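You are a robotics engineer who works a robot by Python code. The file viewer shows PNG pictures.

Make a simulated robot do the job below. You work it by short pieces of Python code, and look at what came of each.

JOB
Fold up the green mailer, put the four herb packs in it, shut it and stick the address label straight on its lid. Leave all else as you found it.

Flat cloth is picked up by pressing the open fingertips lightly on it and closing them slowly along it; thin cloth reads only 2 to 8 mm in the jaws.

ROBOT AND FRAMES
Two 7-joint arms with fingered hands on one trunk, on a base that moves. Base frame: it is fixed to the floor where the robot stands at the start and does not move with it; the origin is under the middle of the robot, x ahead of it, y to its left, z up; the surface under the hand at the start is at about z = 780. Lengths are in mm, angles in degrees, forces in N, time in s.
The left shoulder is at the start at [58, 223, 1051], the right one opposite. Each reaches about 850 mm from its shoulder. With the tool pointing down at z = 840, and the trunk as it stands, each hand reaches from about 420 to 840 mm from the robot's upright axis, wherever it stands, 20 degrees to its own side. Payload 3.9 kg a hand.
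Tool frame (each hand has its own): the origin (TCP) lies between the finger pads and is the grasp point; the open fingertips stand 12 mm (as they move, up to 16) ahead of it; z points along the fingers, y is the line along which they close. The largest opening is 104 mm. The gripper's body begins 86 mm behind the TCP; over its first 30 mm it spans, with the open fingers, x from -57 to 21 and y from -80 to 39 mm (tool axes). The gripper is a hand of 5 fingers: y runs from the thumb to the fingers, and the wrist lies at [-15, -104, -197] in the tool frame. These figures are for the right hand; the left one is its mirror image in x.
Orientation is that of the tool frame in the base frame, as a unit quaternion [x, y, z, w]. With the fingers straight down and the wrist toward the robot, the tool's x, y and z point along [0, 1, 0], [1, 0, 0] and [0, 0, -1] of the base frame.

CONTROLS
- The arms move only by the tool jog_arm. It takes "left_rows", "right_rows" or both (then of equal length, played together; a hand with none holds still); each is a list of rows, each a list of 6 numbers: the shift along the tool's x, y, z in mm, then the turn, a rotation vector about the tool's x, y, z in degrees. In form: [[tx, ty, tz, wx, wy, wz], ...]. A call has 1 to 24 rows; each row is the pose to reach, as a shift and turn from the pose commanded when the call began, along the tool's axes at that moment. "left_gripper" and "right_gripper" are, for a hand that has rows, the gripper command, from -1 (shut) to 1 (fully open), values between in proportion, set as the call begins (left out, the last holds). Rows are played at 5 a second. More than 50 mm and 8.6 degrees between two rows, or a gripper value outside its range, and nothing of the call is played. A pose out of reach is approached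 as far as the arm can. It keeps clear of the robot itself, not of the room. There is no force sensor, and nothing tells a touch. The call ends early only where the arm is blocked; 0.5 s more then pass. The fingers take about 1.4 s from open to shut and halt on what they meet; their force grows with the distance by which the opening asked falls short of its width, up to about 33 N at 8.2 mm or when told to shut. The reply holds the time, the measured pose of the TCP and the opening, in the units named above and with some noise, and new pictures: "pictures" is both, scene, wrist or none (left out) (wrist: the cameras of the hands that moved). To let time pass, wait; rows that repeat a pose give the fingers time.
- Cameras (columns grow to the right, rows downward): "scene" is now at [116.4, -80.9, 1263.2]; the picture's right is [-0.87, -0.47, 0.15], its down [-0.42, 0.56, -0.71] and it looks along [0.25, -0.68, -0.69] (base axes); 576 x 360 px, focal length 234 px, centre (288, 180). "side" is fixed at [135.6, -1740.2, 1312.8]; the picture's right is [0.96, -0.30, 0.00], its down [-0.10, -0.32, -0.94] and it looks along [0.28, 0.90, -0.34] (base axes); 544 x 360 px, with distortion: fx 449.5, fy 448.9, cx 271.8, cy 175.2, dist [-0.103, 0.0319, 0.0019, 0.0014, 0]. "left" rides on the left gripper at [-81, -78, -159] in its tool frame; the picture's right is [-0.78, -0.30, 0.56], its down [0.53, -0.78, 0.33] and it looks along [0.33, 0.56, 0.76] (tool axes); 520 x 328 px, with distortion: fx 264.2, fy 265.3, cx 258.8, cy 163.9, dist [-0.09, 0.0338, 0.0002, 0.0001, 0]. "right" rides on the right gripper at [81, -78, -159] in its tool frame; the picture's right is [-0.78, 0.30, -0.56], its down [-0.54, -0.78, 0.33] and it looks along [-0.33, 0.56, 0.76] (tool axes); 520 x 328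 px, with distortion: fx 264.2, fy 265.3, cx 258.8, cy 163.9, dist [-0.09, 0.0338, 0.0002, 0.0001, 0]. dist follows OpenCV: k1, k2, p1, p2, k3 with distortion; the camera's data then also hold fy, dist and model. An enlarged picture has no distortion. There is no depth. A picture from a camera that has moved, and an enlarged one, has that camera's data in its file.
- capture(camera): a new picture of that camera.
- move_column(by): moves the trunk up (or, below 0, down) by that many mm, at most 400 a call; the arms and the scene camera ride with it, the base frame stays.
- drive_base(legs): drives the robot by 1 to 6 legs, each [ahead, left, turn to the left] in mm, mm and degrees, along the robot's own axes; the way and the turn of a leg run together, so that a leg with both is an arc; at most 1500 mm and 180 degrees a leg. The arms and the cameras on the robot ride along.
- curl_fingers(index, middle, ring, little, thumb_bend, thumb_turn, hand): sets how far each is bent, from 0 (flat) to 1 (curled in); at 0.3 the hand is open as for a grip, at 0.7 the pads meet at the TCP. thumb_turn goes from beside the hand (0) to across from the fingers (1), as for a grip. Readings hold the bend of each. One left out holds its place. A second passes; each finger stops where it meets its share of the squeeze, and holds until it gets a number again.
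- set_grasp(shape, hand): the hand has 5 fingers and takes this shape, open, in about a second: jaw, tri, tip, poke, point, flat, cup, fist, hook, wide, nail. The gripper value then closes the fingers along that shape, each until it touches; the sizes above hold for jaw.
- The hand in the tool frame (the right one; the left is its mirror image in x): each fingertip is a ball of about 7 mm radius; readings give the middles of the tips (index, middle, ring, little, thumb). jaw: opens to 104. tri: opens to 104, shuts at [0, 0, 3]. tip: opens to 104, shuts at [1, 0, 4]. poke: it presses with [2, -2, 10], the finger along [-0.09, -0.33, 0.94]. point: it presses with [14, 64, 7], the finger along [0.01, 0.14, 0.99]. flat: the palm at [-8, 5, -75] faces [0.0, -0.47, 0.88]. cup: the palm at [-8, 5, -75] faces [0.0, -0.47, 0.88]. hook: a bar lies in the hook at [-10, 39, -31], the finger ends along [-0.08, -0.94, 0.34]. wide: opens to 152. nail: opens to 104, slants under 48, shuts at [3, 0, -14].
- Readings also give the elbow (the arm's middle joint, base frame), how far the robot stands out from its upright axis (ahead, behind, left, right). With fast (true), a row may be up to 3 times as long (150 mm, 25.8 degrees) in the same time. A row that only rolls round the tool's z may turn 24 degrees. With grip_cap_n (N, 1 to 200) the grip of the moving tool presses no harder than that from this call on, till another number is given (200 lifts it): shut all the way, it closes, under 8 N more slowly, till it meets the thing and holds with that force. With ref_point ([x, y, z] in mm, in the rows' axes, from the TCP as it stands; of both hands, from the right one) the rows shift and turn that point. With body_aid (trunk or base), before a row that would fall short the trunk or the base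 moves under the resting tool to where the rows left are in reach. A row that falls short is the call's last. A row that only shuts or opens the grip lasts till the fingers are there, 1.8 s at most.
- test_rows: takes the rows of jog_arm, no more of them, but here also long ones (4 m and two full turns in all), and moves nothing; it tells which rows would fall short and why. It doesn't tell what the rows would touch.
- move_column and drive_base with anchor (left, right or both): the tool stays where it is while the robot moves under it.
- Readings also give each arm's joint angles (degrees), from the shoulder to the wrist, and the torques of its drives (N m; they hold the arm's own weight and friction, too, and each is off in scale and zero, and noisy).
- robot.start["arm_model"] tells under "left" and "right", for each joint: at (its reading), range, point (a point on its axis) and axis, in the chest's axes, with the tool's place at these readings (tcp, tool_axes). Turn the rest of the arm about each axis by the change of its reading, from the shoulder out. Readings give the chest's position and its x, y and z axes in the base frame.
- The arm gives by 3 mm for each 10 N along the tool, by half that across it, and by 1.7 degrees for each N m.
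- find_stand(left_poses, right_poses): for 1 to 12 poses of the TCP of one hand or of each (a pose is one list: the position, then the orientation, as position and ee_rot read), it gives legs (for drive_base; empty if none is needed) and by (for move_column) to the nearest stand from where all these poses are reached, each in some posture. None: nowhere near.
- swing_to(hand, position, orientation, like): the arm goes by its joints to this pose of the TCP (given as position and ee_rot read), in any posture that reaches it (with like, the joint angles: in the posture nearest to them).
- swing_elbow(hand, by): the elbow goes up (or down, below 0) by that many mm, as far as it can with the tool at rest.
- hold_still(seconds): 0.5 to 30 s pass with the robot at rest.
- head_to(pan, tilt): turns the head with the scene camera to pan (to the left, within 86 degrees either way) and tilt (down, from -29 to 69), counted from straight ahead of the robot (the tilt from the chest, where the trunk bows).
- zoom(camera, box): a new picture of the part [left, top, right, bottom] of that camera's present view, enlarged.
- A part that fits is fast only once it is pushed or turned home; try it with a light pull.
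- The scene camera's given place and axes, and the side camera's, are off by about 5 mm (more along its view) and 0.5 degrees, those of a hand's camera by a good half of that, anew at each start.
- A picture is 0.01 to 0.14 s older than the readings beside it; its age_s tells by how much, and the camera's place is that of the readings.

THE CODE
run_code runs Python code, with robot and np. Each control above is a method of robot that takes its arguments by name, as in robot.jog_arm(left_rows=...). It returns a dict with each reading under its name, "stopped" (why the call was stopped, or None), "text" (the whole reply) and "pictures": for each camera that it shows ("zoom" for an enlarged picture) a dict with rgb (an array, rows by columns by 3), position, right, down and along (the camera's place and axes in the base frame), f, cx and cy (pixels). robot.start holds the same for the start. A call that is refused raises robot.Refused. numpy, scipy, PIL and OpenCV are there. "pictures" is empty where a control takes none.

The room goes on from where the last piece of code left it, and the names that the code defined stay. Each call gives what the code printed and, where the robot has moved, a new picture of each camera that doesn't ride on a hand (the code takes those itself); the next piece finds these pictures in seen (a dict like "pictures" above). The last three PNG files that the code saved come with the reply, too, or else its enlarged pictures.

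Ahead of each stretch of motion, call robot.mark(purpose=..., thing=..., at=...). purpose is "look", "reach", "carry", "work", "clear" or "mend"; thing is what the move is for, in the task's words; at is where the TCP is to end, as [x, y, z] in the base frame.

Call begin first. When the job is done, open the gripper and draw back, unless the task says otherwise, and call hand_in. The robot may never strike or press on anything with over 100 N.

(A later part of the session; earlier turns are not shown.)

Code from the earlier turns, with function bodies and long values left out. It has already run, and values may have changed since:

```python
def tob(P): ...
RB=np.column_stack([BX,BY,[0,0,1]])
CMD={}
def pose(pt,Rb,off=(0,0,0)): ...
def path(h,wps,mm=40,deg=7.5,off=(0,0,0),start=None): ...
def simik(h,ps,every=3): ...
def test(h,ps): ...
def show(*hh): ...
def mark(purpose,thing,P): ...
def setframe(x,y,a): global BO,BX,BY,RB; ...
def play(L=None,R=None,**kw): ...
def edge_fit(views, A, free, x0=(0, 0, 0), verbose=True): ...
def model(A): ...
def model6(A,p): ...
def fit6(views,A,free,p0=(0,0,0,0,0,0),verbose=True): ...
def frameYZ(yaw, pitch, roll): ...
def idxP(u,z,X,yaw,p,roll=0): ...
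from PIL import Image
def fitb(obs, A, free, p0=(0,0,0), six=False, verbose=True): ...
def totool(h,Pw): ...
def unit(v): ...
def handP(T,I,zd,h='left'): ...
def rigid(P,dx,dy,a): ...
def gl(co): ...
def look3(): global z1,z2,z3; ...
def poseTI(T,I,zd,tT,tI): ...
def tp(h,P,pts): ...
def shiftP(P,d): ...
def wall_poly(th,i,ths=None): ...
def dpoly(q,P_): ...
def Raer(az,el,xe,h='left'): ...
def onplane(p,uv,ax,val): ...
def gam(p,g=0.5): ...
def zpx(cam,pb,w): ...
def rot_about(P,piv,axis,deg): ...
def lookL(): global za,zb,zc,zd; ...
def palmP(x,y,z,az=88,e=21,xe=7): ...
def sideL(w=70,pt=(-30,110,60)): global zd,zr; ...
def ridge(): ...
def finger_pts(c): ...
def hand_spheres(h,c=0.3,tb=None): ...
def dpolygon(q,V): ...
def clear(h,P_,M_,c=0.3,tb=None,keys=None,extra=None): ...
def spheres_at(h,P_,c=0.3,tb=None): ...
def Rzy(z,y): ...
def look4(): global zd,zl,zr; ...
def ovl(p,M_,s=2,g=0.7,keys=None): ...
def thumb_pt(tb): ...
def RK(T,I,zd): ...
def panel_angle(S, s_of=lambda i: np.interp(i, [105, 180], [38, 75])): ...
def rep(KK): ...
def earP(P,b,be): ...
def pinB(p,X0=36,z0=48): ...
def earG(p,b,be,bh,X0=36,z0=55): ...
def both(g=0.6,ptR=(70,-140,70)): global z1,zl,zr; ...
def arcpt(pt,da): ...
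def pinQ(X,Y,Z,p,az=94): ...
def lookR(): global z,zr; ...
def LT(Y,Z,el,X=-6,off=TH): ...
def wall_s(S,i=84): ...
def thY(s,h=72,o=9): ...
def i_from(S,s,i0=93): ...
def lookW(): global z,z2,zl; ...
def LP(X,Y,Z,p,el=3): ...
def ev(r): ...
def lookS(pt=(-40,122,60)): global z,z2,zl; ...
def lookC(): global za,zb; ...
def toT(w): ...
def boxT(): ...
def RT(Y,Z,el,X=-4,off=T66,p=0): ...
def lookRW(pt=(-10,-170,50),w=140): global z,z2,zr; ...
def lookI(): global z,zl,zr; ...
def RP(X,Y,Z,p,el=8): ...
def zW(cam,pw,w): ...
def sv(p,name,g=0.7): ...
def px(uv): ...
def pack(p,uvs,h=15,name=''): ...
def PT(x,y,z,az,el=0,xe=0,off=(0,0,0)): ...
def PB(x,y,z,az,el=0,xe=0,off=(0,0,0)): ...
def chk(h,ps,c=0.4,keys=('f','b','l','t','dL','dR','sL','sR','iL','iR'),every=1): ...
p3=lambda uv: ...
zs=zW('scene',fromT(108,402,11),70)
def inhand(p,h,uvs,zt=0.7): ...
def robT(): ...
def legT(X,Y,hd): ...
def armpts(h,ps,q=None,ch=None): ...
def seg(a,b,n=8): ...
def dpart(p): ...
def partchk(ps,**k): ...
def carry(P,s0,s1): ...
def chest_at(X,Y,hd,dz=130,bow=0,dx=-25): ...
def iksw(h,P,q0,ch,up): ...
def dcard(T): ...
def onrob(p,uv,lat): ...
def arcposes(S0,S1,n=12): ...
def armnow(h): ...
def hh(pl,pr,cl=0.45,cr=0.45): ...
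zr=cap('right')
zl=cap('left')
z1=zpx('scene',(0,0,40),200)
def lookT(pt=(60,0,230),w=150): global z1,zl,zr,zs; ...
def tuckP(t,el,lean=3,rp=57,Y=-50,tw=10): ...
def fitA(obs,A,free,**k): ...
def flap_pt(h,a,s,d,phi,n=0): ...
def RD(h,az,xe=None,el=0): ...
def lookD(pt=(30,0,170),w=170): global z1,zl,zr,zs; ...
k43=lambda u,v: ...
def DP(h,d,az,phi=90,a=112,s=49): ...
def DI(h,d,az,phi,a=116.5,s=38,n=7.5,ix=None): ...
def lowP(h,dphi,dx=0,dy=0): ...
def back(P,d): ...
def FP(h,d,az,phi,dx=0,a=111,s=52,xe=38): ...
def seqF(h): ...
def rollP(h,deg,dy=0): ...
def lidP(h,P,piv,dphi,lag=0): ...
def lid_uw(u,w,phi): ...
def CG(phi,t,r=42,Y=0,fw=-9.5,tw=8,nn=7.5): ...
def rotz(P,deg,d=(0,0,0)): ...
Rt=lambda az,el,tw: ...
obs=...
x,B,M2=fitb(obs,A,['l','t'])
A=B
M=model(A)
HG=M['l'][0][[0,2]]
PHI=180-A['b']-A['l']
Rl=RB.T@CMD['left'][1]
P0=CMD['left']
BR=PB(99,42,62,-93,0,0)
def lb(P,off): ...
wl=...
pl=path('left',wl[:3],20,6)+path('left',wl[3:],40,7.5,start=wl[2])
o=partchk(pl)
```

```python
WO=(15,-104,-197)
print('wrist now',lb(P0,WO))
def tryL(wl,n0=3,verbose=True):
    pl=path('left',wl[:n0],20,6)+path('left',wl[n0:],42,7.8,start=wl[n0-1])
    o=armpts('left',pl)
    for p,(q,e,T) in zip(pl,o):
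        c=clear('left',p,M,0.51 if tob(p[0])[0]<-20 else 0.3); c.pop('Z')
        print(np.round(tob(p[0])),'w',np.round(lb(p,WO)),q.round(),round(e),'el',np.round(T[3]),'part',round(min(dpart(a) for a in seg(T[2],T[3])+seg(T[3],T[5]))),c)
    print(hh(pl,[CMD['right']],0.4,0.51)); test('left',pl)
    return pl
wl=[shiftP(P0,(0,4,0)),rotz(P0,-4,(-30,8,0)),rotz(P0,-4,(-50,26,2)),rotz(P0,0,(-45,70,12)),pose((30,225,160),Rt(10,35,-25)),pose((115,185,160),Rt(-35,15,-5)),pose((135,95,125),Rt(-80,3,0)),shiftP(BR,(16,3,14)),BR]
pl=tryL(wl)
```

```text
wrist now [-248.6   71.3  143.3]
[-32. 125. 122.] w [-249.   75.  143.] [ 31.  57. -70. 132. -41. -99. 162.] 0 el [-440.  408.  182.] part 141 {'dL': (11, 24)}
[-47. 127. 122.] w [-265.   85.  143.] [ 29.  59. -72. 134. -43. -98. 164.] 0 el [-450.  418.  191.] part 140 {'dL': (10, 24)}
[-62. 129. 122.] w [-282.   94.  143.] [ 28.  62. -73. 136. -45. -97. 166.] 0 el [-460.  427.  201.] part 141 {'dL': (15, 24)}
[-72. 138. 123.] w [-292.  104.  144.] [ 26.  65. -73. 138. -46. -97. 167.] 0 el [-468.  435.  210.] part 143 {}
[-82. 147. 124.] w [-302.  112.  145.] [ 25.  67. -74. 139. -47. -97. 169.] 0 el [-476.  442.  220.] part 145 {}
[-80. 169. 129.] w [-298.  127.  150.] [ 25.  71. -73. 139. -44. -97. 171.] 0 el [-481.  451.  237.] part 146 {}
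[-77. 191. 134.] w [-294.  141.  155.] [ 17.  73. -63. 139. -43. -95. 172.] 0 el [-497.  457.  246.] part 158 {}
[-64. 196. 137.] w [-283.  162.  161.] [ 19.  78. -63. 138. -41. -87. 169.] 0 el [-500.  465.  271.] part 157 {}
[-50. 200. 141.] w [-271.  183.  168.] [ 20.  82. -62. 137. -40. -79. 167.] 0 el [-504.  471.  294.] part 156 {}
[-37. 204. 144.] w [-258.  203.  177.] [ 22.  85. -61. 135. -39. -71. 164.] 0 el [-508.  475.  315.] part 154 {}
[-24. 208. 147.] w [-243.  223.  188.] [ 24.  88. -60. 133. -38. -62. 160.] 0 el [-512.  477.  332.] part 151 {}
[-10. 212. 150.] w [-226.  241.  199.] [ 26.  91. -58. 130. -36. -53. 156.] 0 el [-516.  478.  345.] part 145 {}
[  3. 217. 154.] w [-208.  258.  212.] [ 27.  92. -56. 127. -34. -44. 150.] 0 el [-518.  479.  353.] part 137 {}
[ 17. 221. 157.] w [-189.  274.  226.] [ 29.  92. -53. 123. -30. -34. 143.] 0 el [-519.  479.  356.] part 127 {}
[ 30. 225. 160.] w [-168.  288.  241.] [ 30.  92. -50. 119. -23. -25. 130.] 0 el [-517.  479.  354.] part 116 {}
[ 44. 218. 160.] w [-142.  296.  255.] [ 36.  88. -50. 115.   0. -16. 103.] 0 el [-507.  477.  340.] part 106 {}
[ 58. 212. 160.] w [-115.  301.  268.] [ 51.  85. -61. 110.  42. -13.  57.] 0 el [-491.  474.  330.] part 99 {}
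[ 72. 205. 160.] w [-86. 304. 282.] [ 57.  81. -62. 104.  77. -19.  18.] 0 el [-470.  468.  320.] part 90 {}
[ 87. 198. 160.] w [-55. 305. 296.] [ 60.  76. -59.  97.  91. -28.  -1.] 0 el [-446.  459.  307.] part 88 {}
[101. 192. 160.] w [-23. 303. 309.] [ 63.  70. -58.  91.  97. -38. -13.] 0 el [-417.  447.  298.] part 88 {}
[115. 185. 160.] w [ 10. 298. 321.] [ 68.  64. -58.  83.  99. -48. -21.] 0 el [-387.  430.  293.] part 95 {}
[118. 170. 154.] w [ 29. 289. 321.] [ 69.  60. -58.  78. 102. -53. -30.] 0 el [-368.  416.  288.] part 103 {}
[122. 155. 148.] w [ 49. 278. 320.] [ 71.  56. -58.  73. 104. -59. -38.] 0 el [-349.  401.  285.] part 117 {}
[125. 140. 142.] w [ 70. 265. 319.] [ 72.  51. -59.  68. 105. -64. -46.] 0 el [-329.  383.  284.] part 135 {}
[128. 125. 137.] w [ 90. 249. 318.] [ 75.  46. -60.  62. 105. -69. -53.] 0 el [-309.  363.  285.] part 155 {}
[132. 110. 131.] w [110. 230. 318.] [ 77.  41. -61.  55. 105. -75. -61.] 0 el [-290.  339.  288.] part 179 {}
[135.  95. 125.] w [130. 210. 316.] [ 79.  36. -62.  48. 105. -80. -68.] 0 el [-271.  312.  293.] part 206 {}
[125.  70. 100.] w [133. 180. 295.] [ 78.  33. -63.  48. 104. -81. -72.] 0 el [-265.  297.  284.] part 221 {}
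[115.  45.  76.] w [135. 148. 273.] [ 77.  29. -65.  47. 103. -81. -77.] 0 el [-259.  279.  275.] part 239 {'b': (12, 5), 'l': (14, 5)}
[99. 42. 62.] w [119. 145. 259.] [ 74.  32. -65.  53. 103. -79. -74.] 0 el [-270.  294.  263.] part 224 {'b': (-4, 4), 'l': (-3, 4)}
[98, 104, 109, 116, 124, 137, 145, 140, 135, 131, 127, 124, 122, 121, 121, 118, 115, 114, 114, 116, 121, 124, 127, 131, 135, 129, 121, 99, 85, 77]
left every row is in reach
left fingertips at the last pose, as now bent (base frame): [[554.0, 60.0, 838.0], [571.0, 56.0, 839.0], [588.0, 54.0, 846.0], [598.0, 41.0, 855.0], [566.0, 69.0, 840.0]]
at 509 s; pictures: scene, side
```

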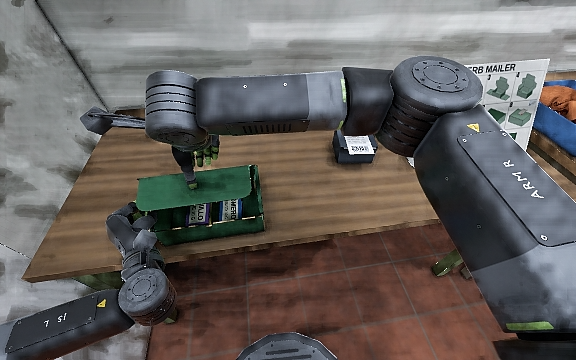

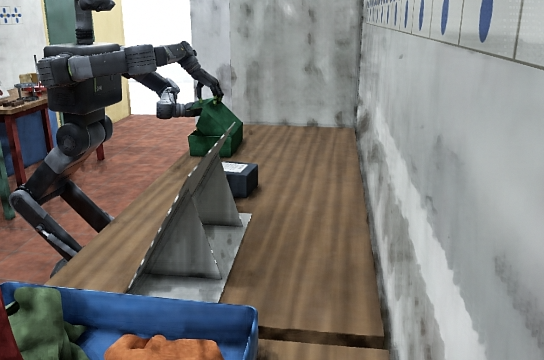

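```python
BR=PB(102,42,62,-93,0,0)
wl=[shiftP(P0,(0,4,0)),rotz(P0,-4,(-30,8,0)),rotz(P0,-4,(-50,26,2)),rotz(P0,0,(-42,64,10)),pose((55,200,150),Rt(28,36,-36)),pose((135,155,145),Rt(-22,18,-8)),pose((138,85,112),Rt(-72,5,0)),shiftP(BR,(16,5,12)),BR]
pl=tryL(wl)
```

```text
[-32. 125. 122.] w [-249.   75.  143.] [ 31.  57. -70. 132. -41. -99. 162.] 0 el [-440.  408.  182.] part 141 {'dL': (11, 24)}
[-47. 127. 122.] w [-265.   85.  143.] [ 29.  59. -72. 134. -43. -98. 164.] 0 el [-450.  418.  191.] part 140 {'dL': (10, 24)}
[-62. 129. 122.] w [-282.   94.  143.] [ 28.  62. -73. 136. -45. -97. 166.] 0 el [-460.  427.  201.] part 141 {'dL': (15, 24)}
[-72. 138. 123.] w [-292.  104.  144.] [ 26.  65. -73. 138. -46. -97. 167.] 0 el [-468.  435.  210.] part 143 {}
[-82. 147. 124.] w [-302.  112.  145.] [ 25.  67. -74. 139. -47. -97. 169.] 0 el [-476.  442.  220.] part 145 {}
[-74. 185. 132.] w [-291.  135.  153.] [ 23.  72. -69. 139. -42. -96. 172.] 0 el [-487.  454.  243.] part 150 {}
[-56. 187. 135.] w [-275.  150.  158.] [ 25.  75. -68. 137. -40. -89. 168.] 0 el [-487.  460.  259.] part 147 {}
[-37. 190. 137.] w [-258.  165.  164.] [ 28.  77. -67. 135. -38. -82. 164.] 0 el [-488.  464.  273.] part 146 {}
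[-19. 192. 140.] w [-240.  180.  171.] [ 30.  79. -66. 133. -36. -75. 159.] 0 el [-489.  467.  284.] part 144 {}
[ -0. 194. 142.] w [-220.  194.  180.] [ 33.  80. -65. 130. -33. -67. 154.] 0 el [-489.  469.  293.] part 139 {}
[ 18. 196. 145.] w [-200.  208.  189.] [ 36.  81. -64. 127. -31. -60. 148.] 0 el [-488.  469.  299.] part 135 {}
[ 37. 198. 147.] w [-179.  220.  200.] [ 39.  81. -64. 124. -27. -52. 141.] 0 el [-485.  470.  303.] part 129 {}
[ 55. 200. 150.] w [-158.  232.  211.] [ 42.  81. -63. 120. -23. -45. 133.] 0 el [-480.  469.  304.] part 122 {}
[ 66. 194. 149.] w [-139.  240.  222.] [ 46.  80. -64. 117. -15. -37. 123.] 0 el [-475.  467.  305.] part 116 {}
[ 78. 187. 149.] w [-119.  247.  235.] [ 52.  79. -67. 114.  -5. -30. 110.] 0 el [-465.  465.  306.] part 110 {}
[ 89. 181. 148.] w [-98. 252. 247.] [ 61.  77. -72. 110.  10. -25.  94.] 0 el [-452.  462.  310.] part 102 {}
[101. 174. 147.] w [-74. 256. 260.] [ 72.  75. -81. 105.  29. -21.  74.] 0 el [-435.  457.  318.] part 94 {}
[112. 168. 146.] w [-49. 257. 272.] [ 82.  72. -90. 100.  51. -19.  51.] 0 el [-416.  450.  330.] part 92 {}
[124. 161. 146.] w [-23. 256. 285.] [ 86.  69. -93.  94.  73. -22.  26.] 0 el [-396.  441.  335.] part 89 {}
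[135. 155. 145.] w [  4. 254. 296.] [ 87.  64. -90.  88.  88. -28.   8.] 0 el [-376.  429.  334.] part 92 {}
[135. 145. 140.] w [ 18. 253. 297.] [ 85.  62. -87.  84.  98. -31.  -8.] 0 el [-365.  421.  327.] part 98 {}
[136. 135. 136.] w [ 33. 250. 297.] [ 83.  59. -84.  80. 105. -36. -21.] 0 el [-353.  412.  321.] part 106 {}
[136. 125. 131.] w [ 49. 245. 298.] [ 82.  56. -82.  76. 110. -42. -31.] 0 el [-340.  401.  316.] part 117 {}
[137. 115. 126.] w [ 65. 238. 298.] [ 82.  53. -80.  71. 113. -48. -40.] 0 el [-326.  388.  313.] part 130 {}
[137. 105. 121.] w [ 82. 229. 299.] [ 82.  49. -80.  66. 115. -54. -48.] 0 el [-311.  372.  311.] part 146 {}
[138.  95. 117.] w [ 98. 218. 299.] [ 83.  45. -79.  61. 116. -59. -55.] 0 el [-296.  354.  310.] part 164 {}
[138.  85. 112.] w [115. 204. 299.] [ 83.  41. -79.  55. 117. -65. -62.] 0 el [-281.  334.  310.] part 184 {}
[131.  72.  99.] w [123. 188. 290.] [ 83.  37. -80.  52. 117. -69. -68.] 0 el [-272.  318.  306.] part 200 {}
[125.  60.  87.] w [131. 170. 281.] [ 83.  34. -80.  48. 117. -73. -74.] 0 el [-263.  301.  303.] part 217 {}
[118.  47.  74.] w [138. 150. 271.] [ 82.  30. -81.  45. 117. -76. -80.] 0 el [-255.  282.  299.] part 236 {}
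[102.  42.  62.] w [122. 145. 259.] [ 81.  33. -81.  52. 116. -73. -77.] 0 el [-264.  298.  292.] part 220 {'b': (-1, 4), 'l': (-1, 4)}
[98, 104, 109, 116, 124, 143, 133, 124, 116, 109, 104, 101, 99, 97, 95, 94, 94, 95, 98, 103, 107, 112, 115, 117, 118, 119, 118, 106, 97, 89, 80]
left every row is in reach
left fingertips at the last pose, as now bent (base frame): [[557.0, 59.0, 838.0], [574.0, 54.0, 839.0], [591.0, 52.0, 846.0], [601.0, 39.0, 855.0], [568.0, 68.0, 840.0]]
at 509 s; pictures: scene, side
```

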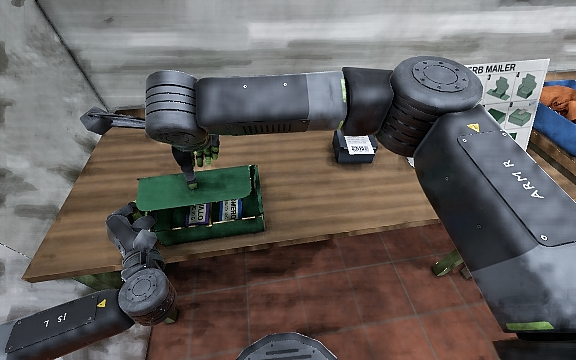

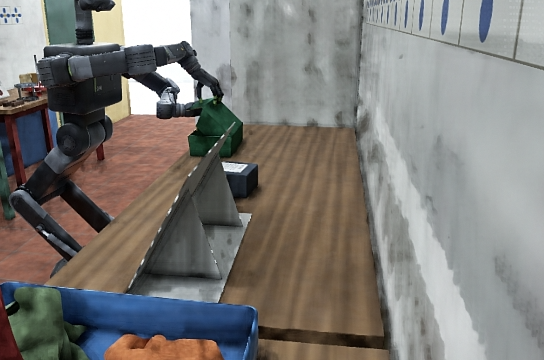

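```python
CG1=CG(45,60,fw=-9); print(tob(CG1[0]),tob(CMD['right'][0]))
mark('work','mailer lid',CG1)
r=play(R=[CG1])
mark('clear','left dust flap',wl[2])
r=play(L=[P0,P0],lg=-0.06)
show('left','right')
lookD((0,0,130),200)
```

```text
[-38.01487152  -0.4175193  192.18170148] [-32.32817525   0.36982076 197.42891309]
left tcp [-33.7 122.6 122.2] meas-cmd [-1.7  1.3 -0. ] rot [-0.1 -0.  -0.2] gap 49.0 q [ 30.  57. -71. 132. -42. -99. 163.] elbow [-335.  360.  187.]
   tips [[-18.9, 149.4, 134.6], [-23.1, 154.3, 118.2], [-31.4, 161.0, 105.1], [-44.9, 170.2, 96.1], [-40.7, 91.4, 113.2]] bend [0.51, 0.51, 0.52, 0.52, 0.52, 1.0]
right tcp [-34.9   2.6 191.1] meas-cmd [ 3.1  3.  -1.1] rot [-0.  -0.  -0.1] gap 49.8 q [102.  -1. -93.  92.  62. -80.  95.] elbow [-166. -344.  403.]
   tips [[-2.9, 9.2, 187.1], [-3.2, -7.6, 184.4], [-2.4, -24.9, 186.4], [-1.6, -41.8, 196.6], [-67.7, 2.9, 188.6]] bend [0.51, 0.51, 0.51, 0.51, 0.52, 1.0]
at 511 s; pictures: scene, side, a.png, b.png, c.png
```

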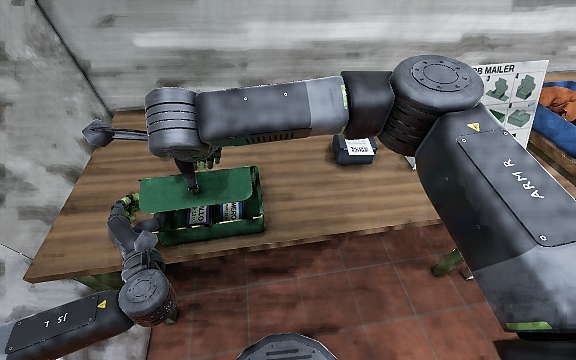

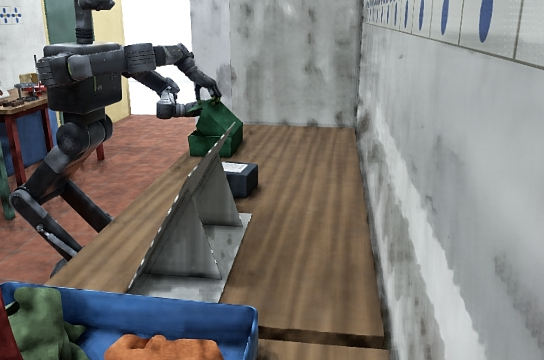

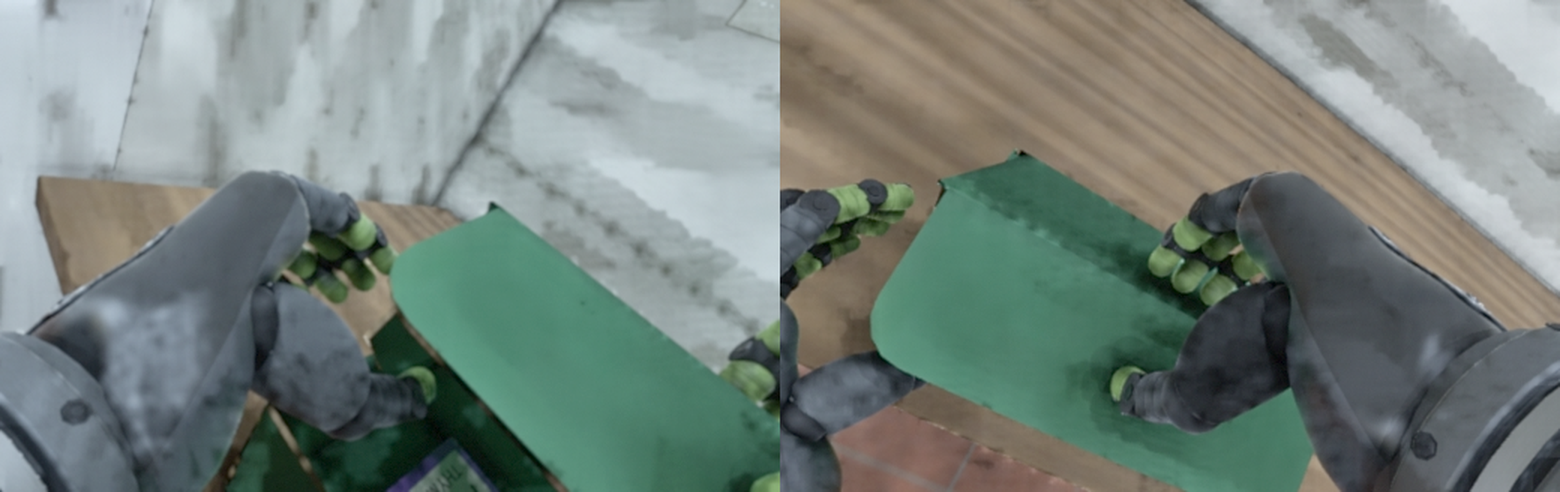

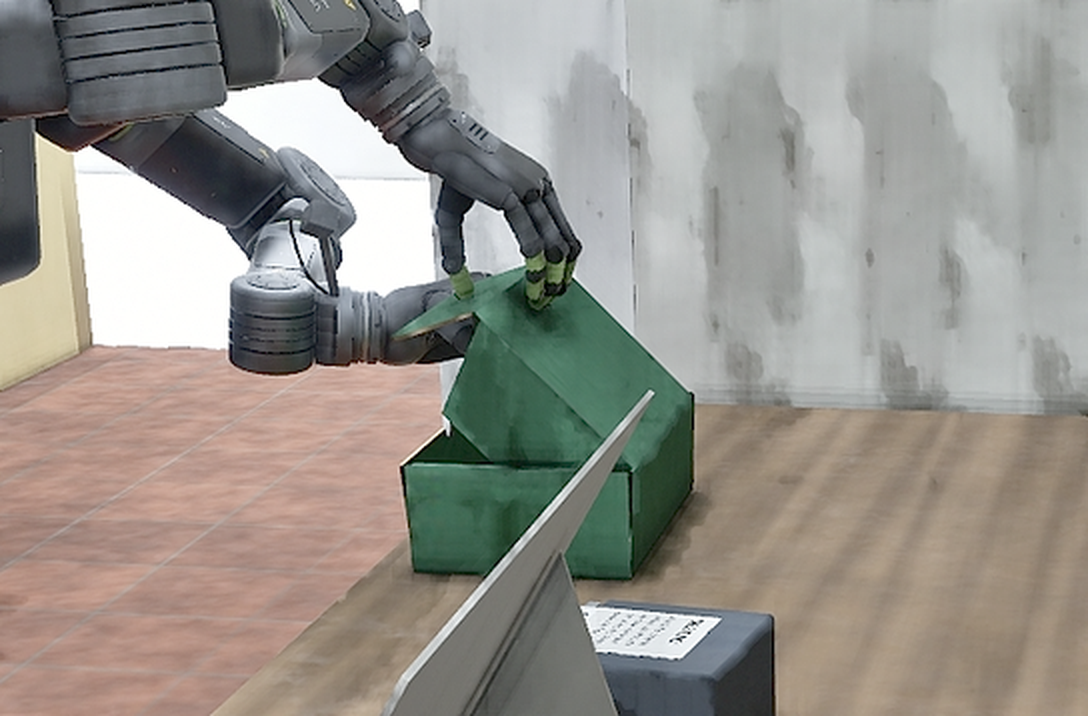

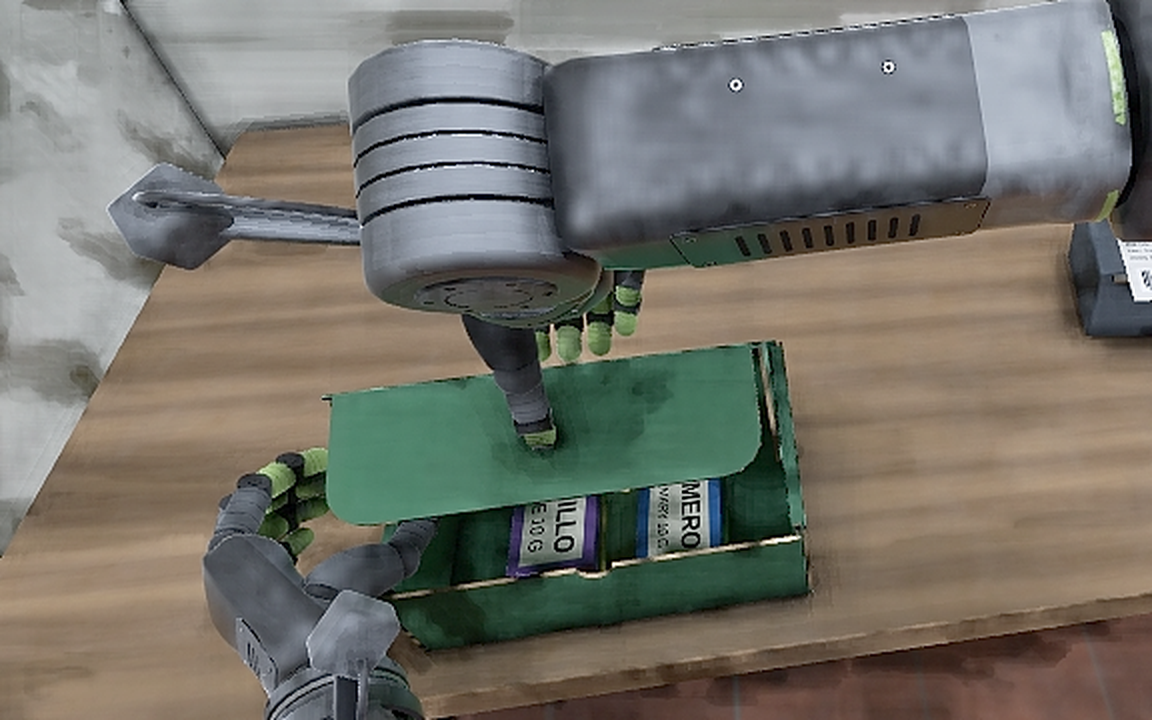

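```python
mark('reach','mailer back wall (brace)',BR)
r=play(L=pl[:12])
print(r['stopped'] if isinstance(r,dict) else r)
r=play(L=pl[12:-1],lg=1)
show('left','right')
lookD((0,0,130),200)
```

```text
None
left tcp [117.6  47.7  73.3] meas-cmd [-0.4  0.7 -0.7] rot [-0.1  0.1  0.1] gap 104.1 q [ 83.  31. -82.  46. 118. -76. -80.] elbow [-152.  233.  304.]
   tips [[108.6, -10.3, 71.2], [126.1, -11.4, 69.1], [141.2, -12.1, 73.3], [157.3, -11.1, 93.0], [120.6, 106.5, 71.4]] bend [0.3, 0.3, 0.3, 0.31, 0.3, 0.97]
right tcp [-35.    3.  190.8] meas-cmd [ 3.   3.4 -1.4] rot [ 0.  -0.2 -0. ] gap 49.3 q [102.  -1. -93.  93.  62. -80.  95.] elbow [-170. -344.  402.]
   tips [[-3.0, 9.7, 186.9], [-3.3, -7.1, 184.2], [-2.5, -24.5, 186.2], [-1.7, -41.4, 196.3], [-66.8, 3.6, 189.4]] bend [0.51, 0.51, 0.51, 0.51, 0.5, 1.0]
at 518 s; pictures: scene, side, a.png, b.png, c.png
```

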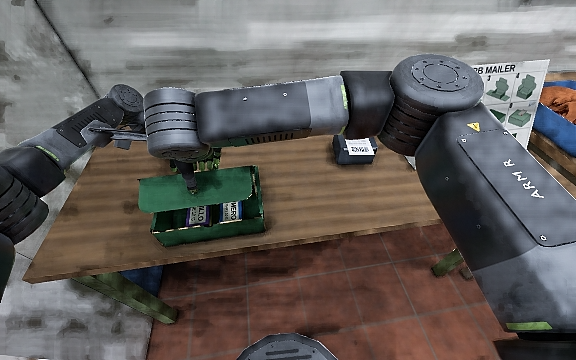

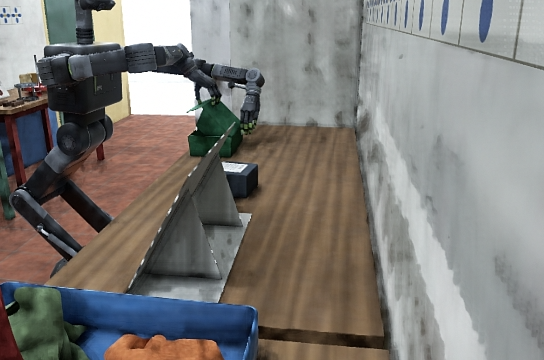

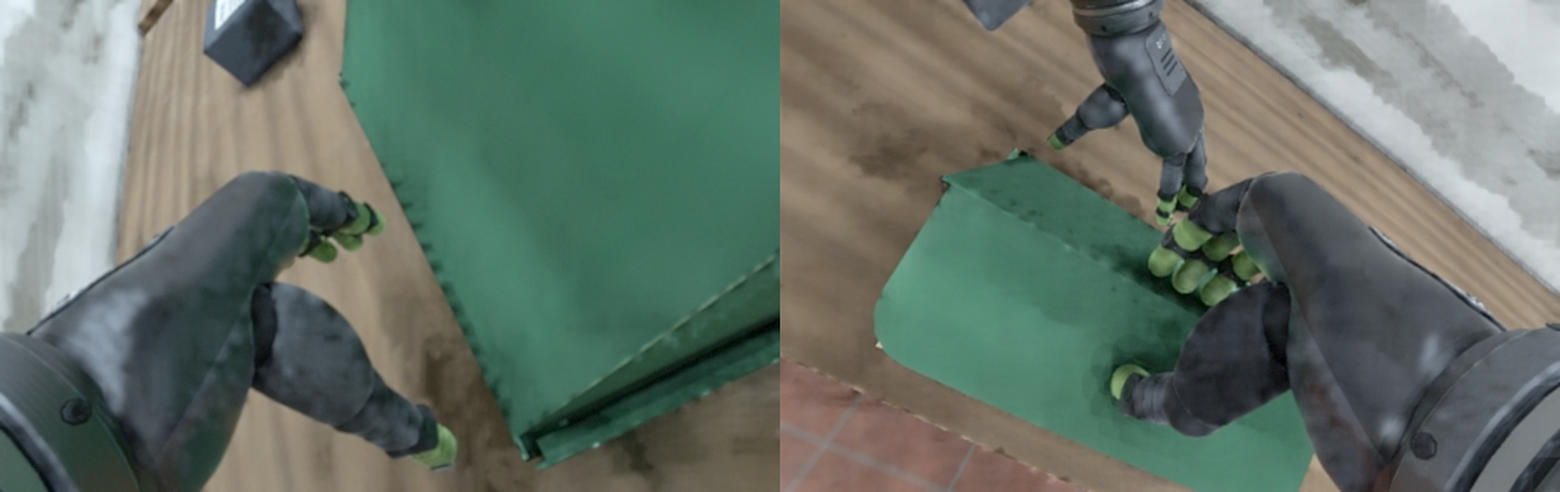

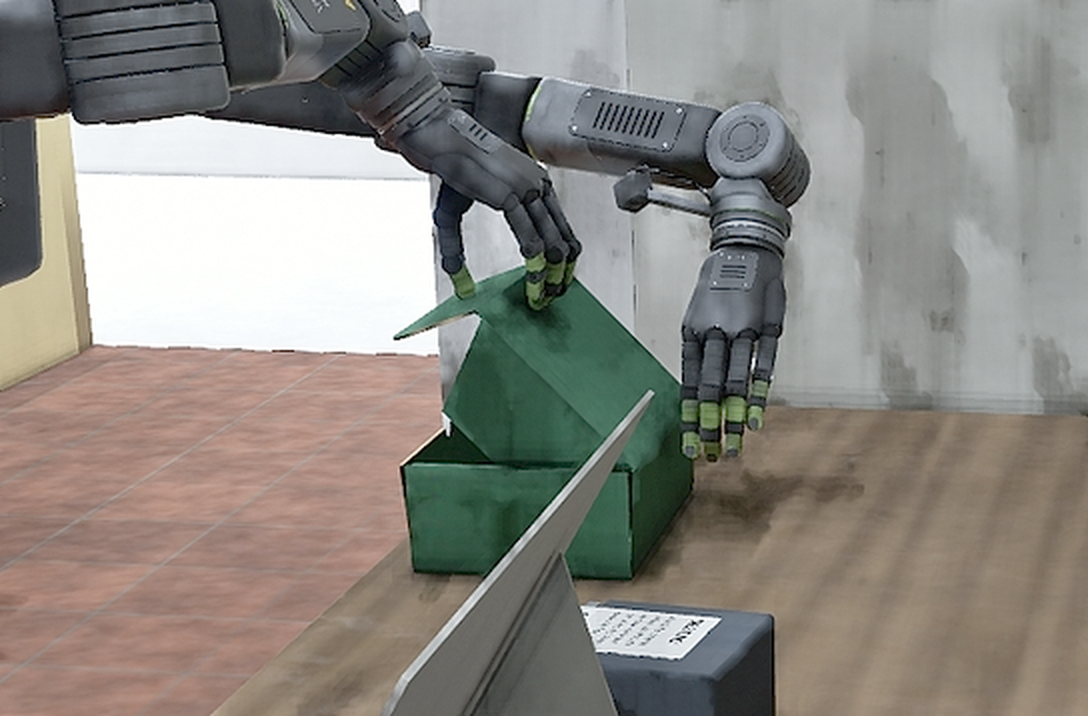

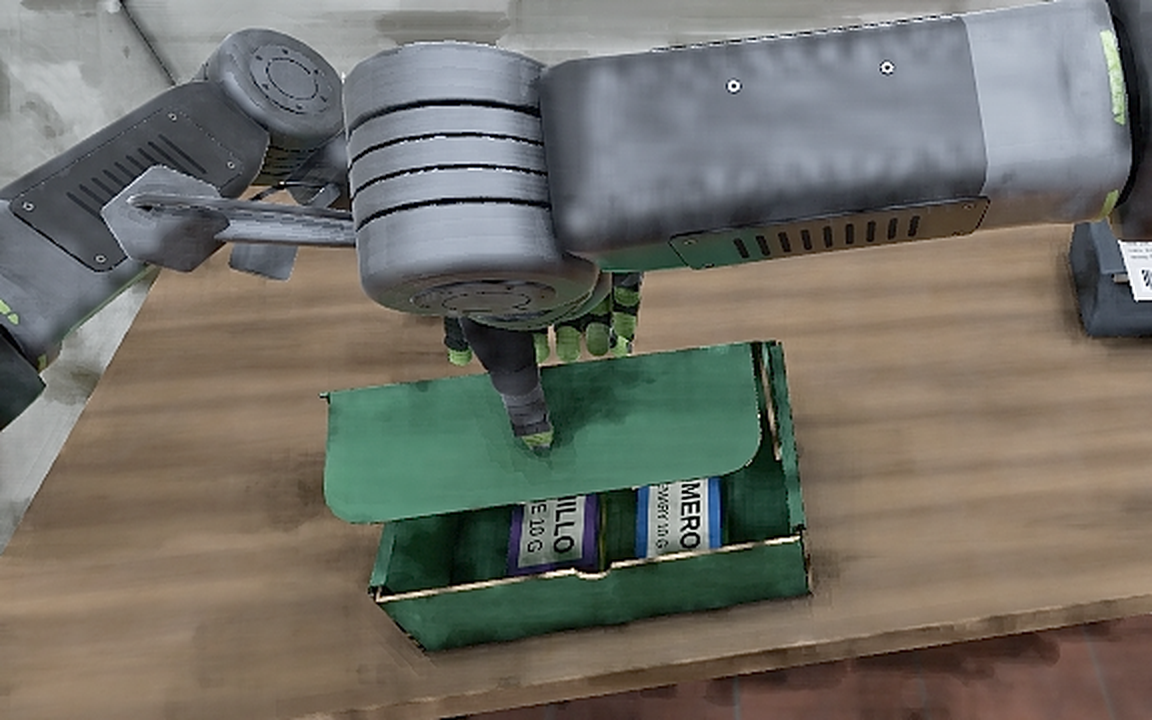

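```python
obs=[(z1,'l',1,(755,342)),(z1,'l',2,(323,394)),(z1,'f',3,(427,650)),(z1,'sR',0,(812,594)),(z1,'f',2,(376,600)),(z1,'f',1,(801,538)),
(zs,'sR',0,(413,572)),(zs,'sR',1,(632,578)),(zs,'sR',2,(631,469)),(zs,'sR',3,(403,463)),(zs,'b',2,(693,394)),(zs,'l',1,(477,313)),(zs,'t',3,(394,338)),
(zr,'l',2,k43(944-780,178)),(zl,'l',3,k43(518,437)),(zl,'b',2,k43(531,460))]
x,B,M2=fitb(obs,A,['l','t','f'])
Image.fromarray(ovl(zs,M2,keys=['l','t','f','sR','b','dR'])).save('b.png')
zq=zpx('scene',(-50,0,60),120); sv(zq,'c.png',0.6)
Image.fromarray(np.hstack([ovl(zl,M2,keys=['l','b','dL','sL']),ovl(zr,M2,keys=['l','t','f','dR','iR'])])).save('a.png')
```

```text
pose [0.7 0.6 0.2] {'l': np.float64(46.7), 't': np.float64(65.7), 'f': np.float64(85.3)}
res [[0.5, -0.5], [-1.9, 0.8], [0.7, 0.4], [-1.7, -1.7], [-2.3, 0.7], [-2.0, -1.0], [0.1, -0.9], [0.0, 0.3], [-1.8, 1.8], [2.4, 1.4], [-0.8, 0.2], [0.4, -0.8], [-0.4, 0.2], [0.6, 0.5], [-0.5, -1.9], [-0.9, -1.5]]
at 518 s; pictures: b.png, c.png
```

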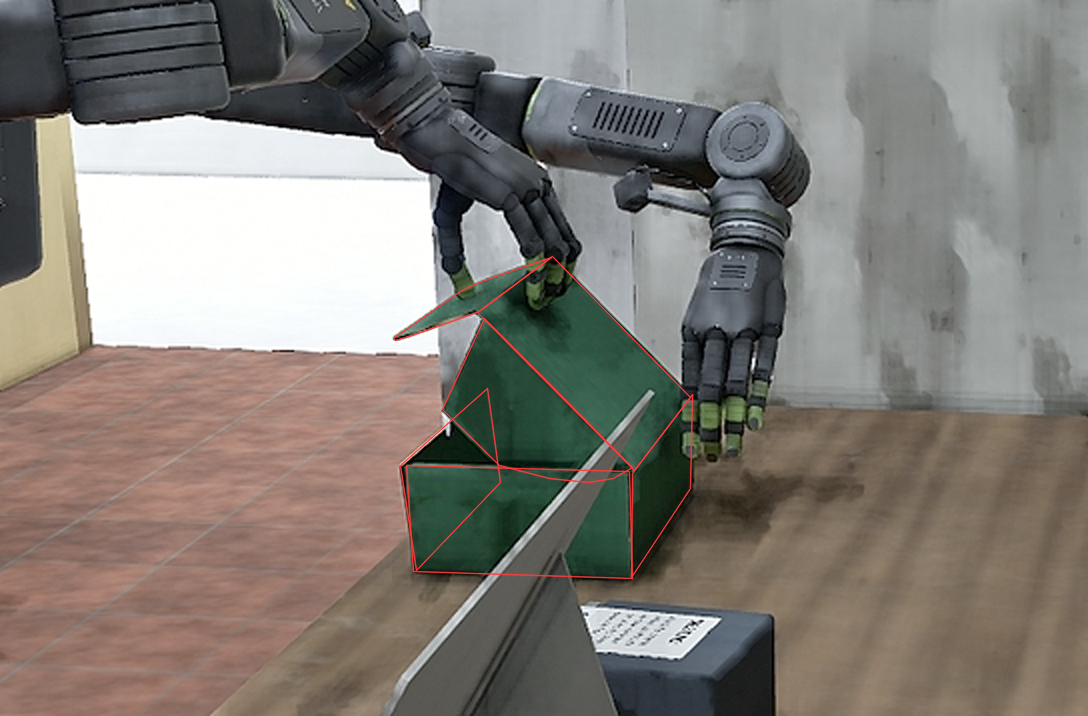

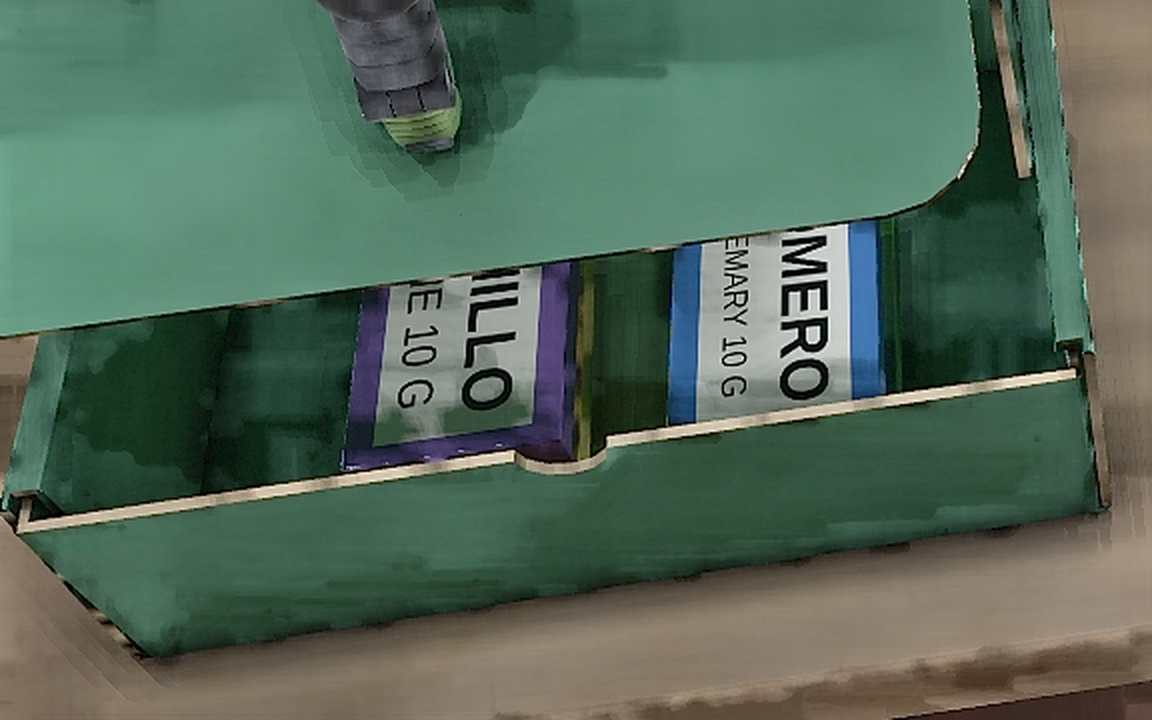

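```python
setframe(*x[:3]); A=B; M=model(A); HG=M['l'][0][[0,2]]; PHI=180-A['b']-A['l']
BR=PB(100.5,42,62,-91,0,0)
print('index',lb(BR,(-6,59,3)),'thumb',lb(BR,(0,-60,2)),clear('left',BR,M,0.3))
seq=[(45,72),(44,80),(43,88),(41,95),(38,100),(35,103),(32,104),(27,104),(22,103)]
def Mat(phi,t): 
    B_=dict(A); B_['l']=180-A['b']-phi; B_['t']=t; return model(B_)
CGs=[shiftP(CG(p,t,r=41,fw=-9),(-2.5,-2,1)) for p,t in seq]
for (p,t),P in zip(seq,CGs):
    Mm=Mat(p,t); print(p,t,np.round(tob(P[0])),'tip',np.round(Mm['t'][3][[0,2]]),clear('right',P,Mm,0.51),np.round(RB.T@P[1][:,1],2))
print(hh([BR],CGs,0.3,0.51))
test('right',CGs); simik('right',CGs,1)
```

```text
index [ 93.5 -16.9  59. ] thumb [101.5 102.   60. ] {'b': (-1, 4), 'l': (0, 4), 'dL': (15, 25), 'Z': (52, 5)}
45 72 [-38.  -2. 188.] tip [-95. 159.] {'l': (0, 11), 't': (1, 24), 'Z': (176, 24)} [ 1.   -0.    0.06]
44 80 [-38.  -2. 182.] tip [-91. 147.] {'l': (0, 11), 't': (2, 24), 'Z': (168, 24)} [ 0.99 -0.    0.14]
43 88 [-37.  -2. 176.] tip [-85. 136.] {'l': (0, 11), 't': (2, 24), 'Z': (160, 24)} [ 0.98 -0.    0.2 ]
41 95 [-38.  -2. 169.] tip [-80. 124.] {'l': (0, 11), 't': (2, 24), 'Z': (151, 24)} [ 0.97 -0.    0.25]
38 100 [-39.  -2. 160.] tip [-76. 112.] {'l': (1, 11), 't': (2, 24), 'Z': (140, 24)} [ 0.95 -0.    0.31]
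35 103 [-41.  -2. 153.] tip [-74. 102.] {'l': (1, 11), 't': (2, 24), 'Z': (131, 24)} [ 0.94 -0.    0.35]
32 104 [-44.  -2. 146.] tip [-73.  93.] {'l': (1, 11), 't': (2, 24), 'Z': (123, 24)} [ 0.92 -0.    0.4 ]
27 104 [-49.  -2. 134.] tip [-74.  80.] {'l': (1, 11), 't': (2, 24), 'Z': (109, 24)} [ 0.88 -0.    0.48]
22 103 [-54.  -2. 123.] tip [-74.  66.] {'f': (13, 24), 'l': (1, 11), 't': (2, 24), 'Z': (95, 24)} [ 0.83 -0.    0.56]
[84, 83, 82, 81, 82, 83, 86, 92, 98]
right every row is in reach
right fingertips at the last pose, as now bent (base frame): [[434.0, 78.0, 918.0], [428.0, 62.0, 916.0], [420.0, 46.0, 917.0], [410.0, 33.0, 927.0], [382.0, 94.0, 883.0]]
0 [102.   0. -95.  98.  56. -80. 100.] 0.0 elbow [-168. -346.  403.] wrist [-154.  -45.  374.]
1 [102.   0. -97. 100.  50. -81. 104.] 0.0 elbow [-168. -345.  401.] wrist [-168.  -45.  359.]
2 [101.  -0. -99. 102.  46. -81. 107.] 0.0 elbow [-167. -343.  398.] wrist [-178.  -45.  345.]
3 [ 100.   -1. -101.  104.   41.  -82.  110.] 0.0 elbow [-167. -340.  393.] wrist [-187.  -45.  330.]
4 [ 100.   -1. -103.  105.   36.  -84.  113.] 0.0 elbow [-166. -337.  388.] wrist [-198.  -45.  312.]
5 [  99.   -2. -105.  106.   32.  -85.  115.] 0.0 elbow [-166. -332.  382.] wrist [-208.  -45.  296.]
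6 [  98.   -3. -108.  107.   28.  -87.  118.] 0.0 elbow [-165. -327.  377.] wrist [-218.  -45.  281.]
7 [  97.   -5. -112.  108.   22.  -91.  122.] 0.0 elbow [-165. -317.  367.] wrist [-234.  -45.  254.]
8 [  95.   -7. -116.  108.   15.  -95.  125.] 0.0 elbow [-166. -306.  356.] wrist [-248.  -45.  226.]
at 518 s; pictures: scene, side
```

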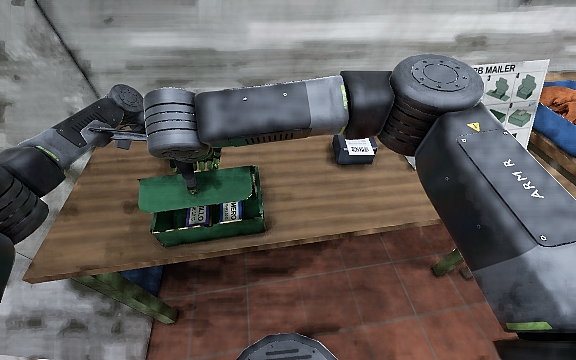

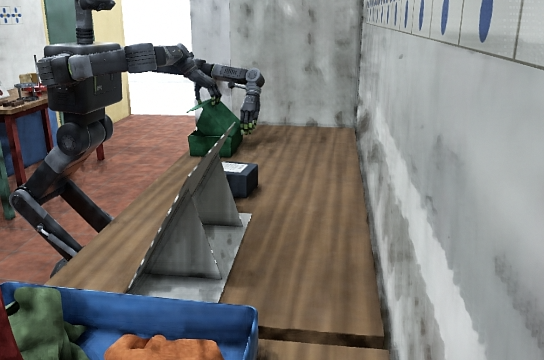

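```python
BR=PB(98.5,42,62,-88.5,0,0)
print(clear('left',BR,M,0.3))
r=play(L=path('left',[BR],12,5))
mark('work','mailer tuck and lid',CGs[4])
r=play(R=CGs[:5])
show('left','right')
lookD((0,0,110),170)
```

```text
{'b': (0, 4), 'l': (0, 4), 'dL': (12, 25), 'Z': (52, 5)}
left tcp [97.6 43.2 62.2] meas-cmd [-0.9  1.2  0.2] rot [-0.1  0.1  0.2] gap 104.1 q [ 82.  37. -85.  57. 118. -68. -72.] elbow [-169.  261.  302.]
   tips [[93.4, -17.1, 60.2], [110.9, -15.1, 58.0], [126.0, -14.6, 62.2], [142.0, -12.3, 81.9], [95.8, 102.0, 60.3]] bend [0.3, 0.3, 0.3, 0.31, 0.3, 0.97]
right tcp [-40.3  -1.  159.9] meas-cmd [-1.   1.4 -0.4] rot [-0.   0.2 -0.3] gap 50.6 q [ 100.   -2. -103.  105.   37.  -84.  112.] elbow [-169. -333.  387.]
   tips [[-8.7, 5.5, 166.8], [-8.1, -12.0, 165.7], [-8.1, -28.6, 166.3], [-10.8, -45.5, 176.2], [-71.3, -0.9, 147.4]] bend [0.51, 0.51, 0.51, 0.51, 0.51, 1.0]
at 521 s; pictures: scene, side, a.png, b.png, c.png
```

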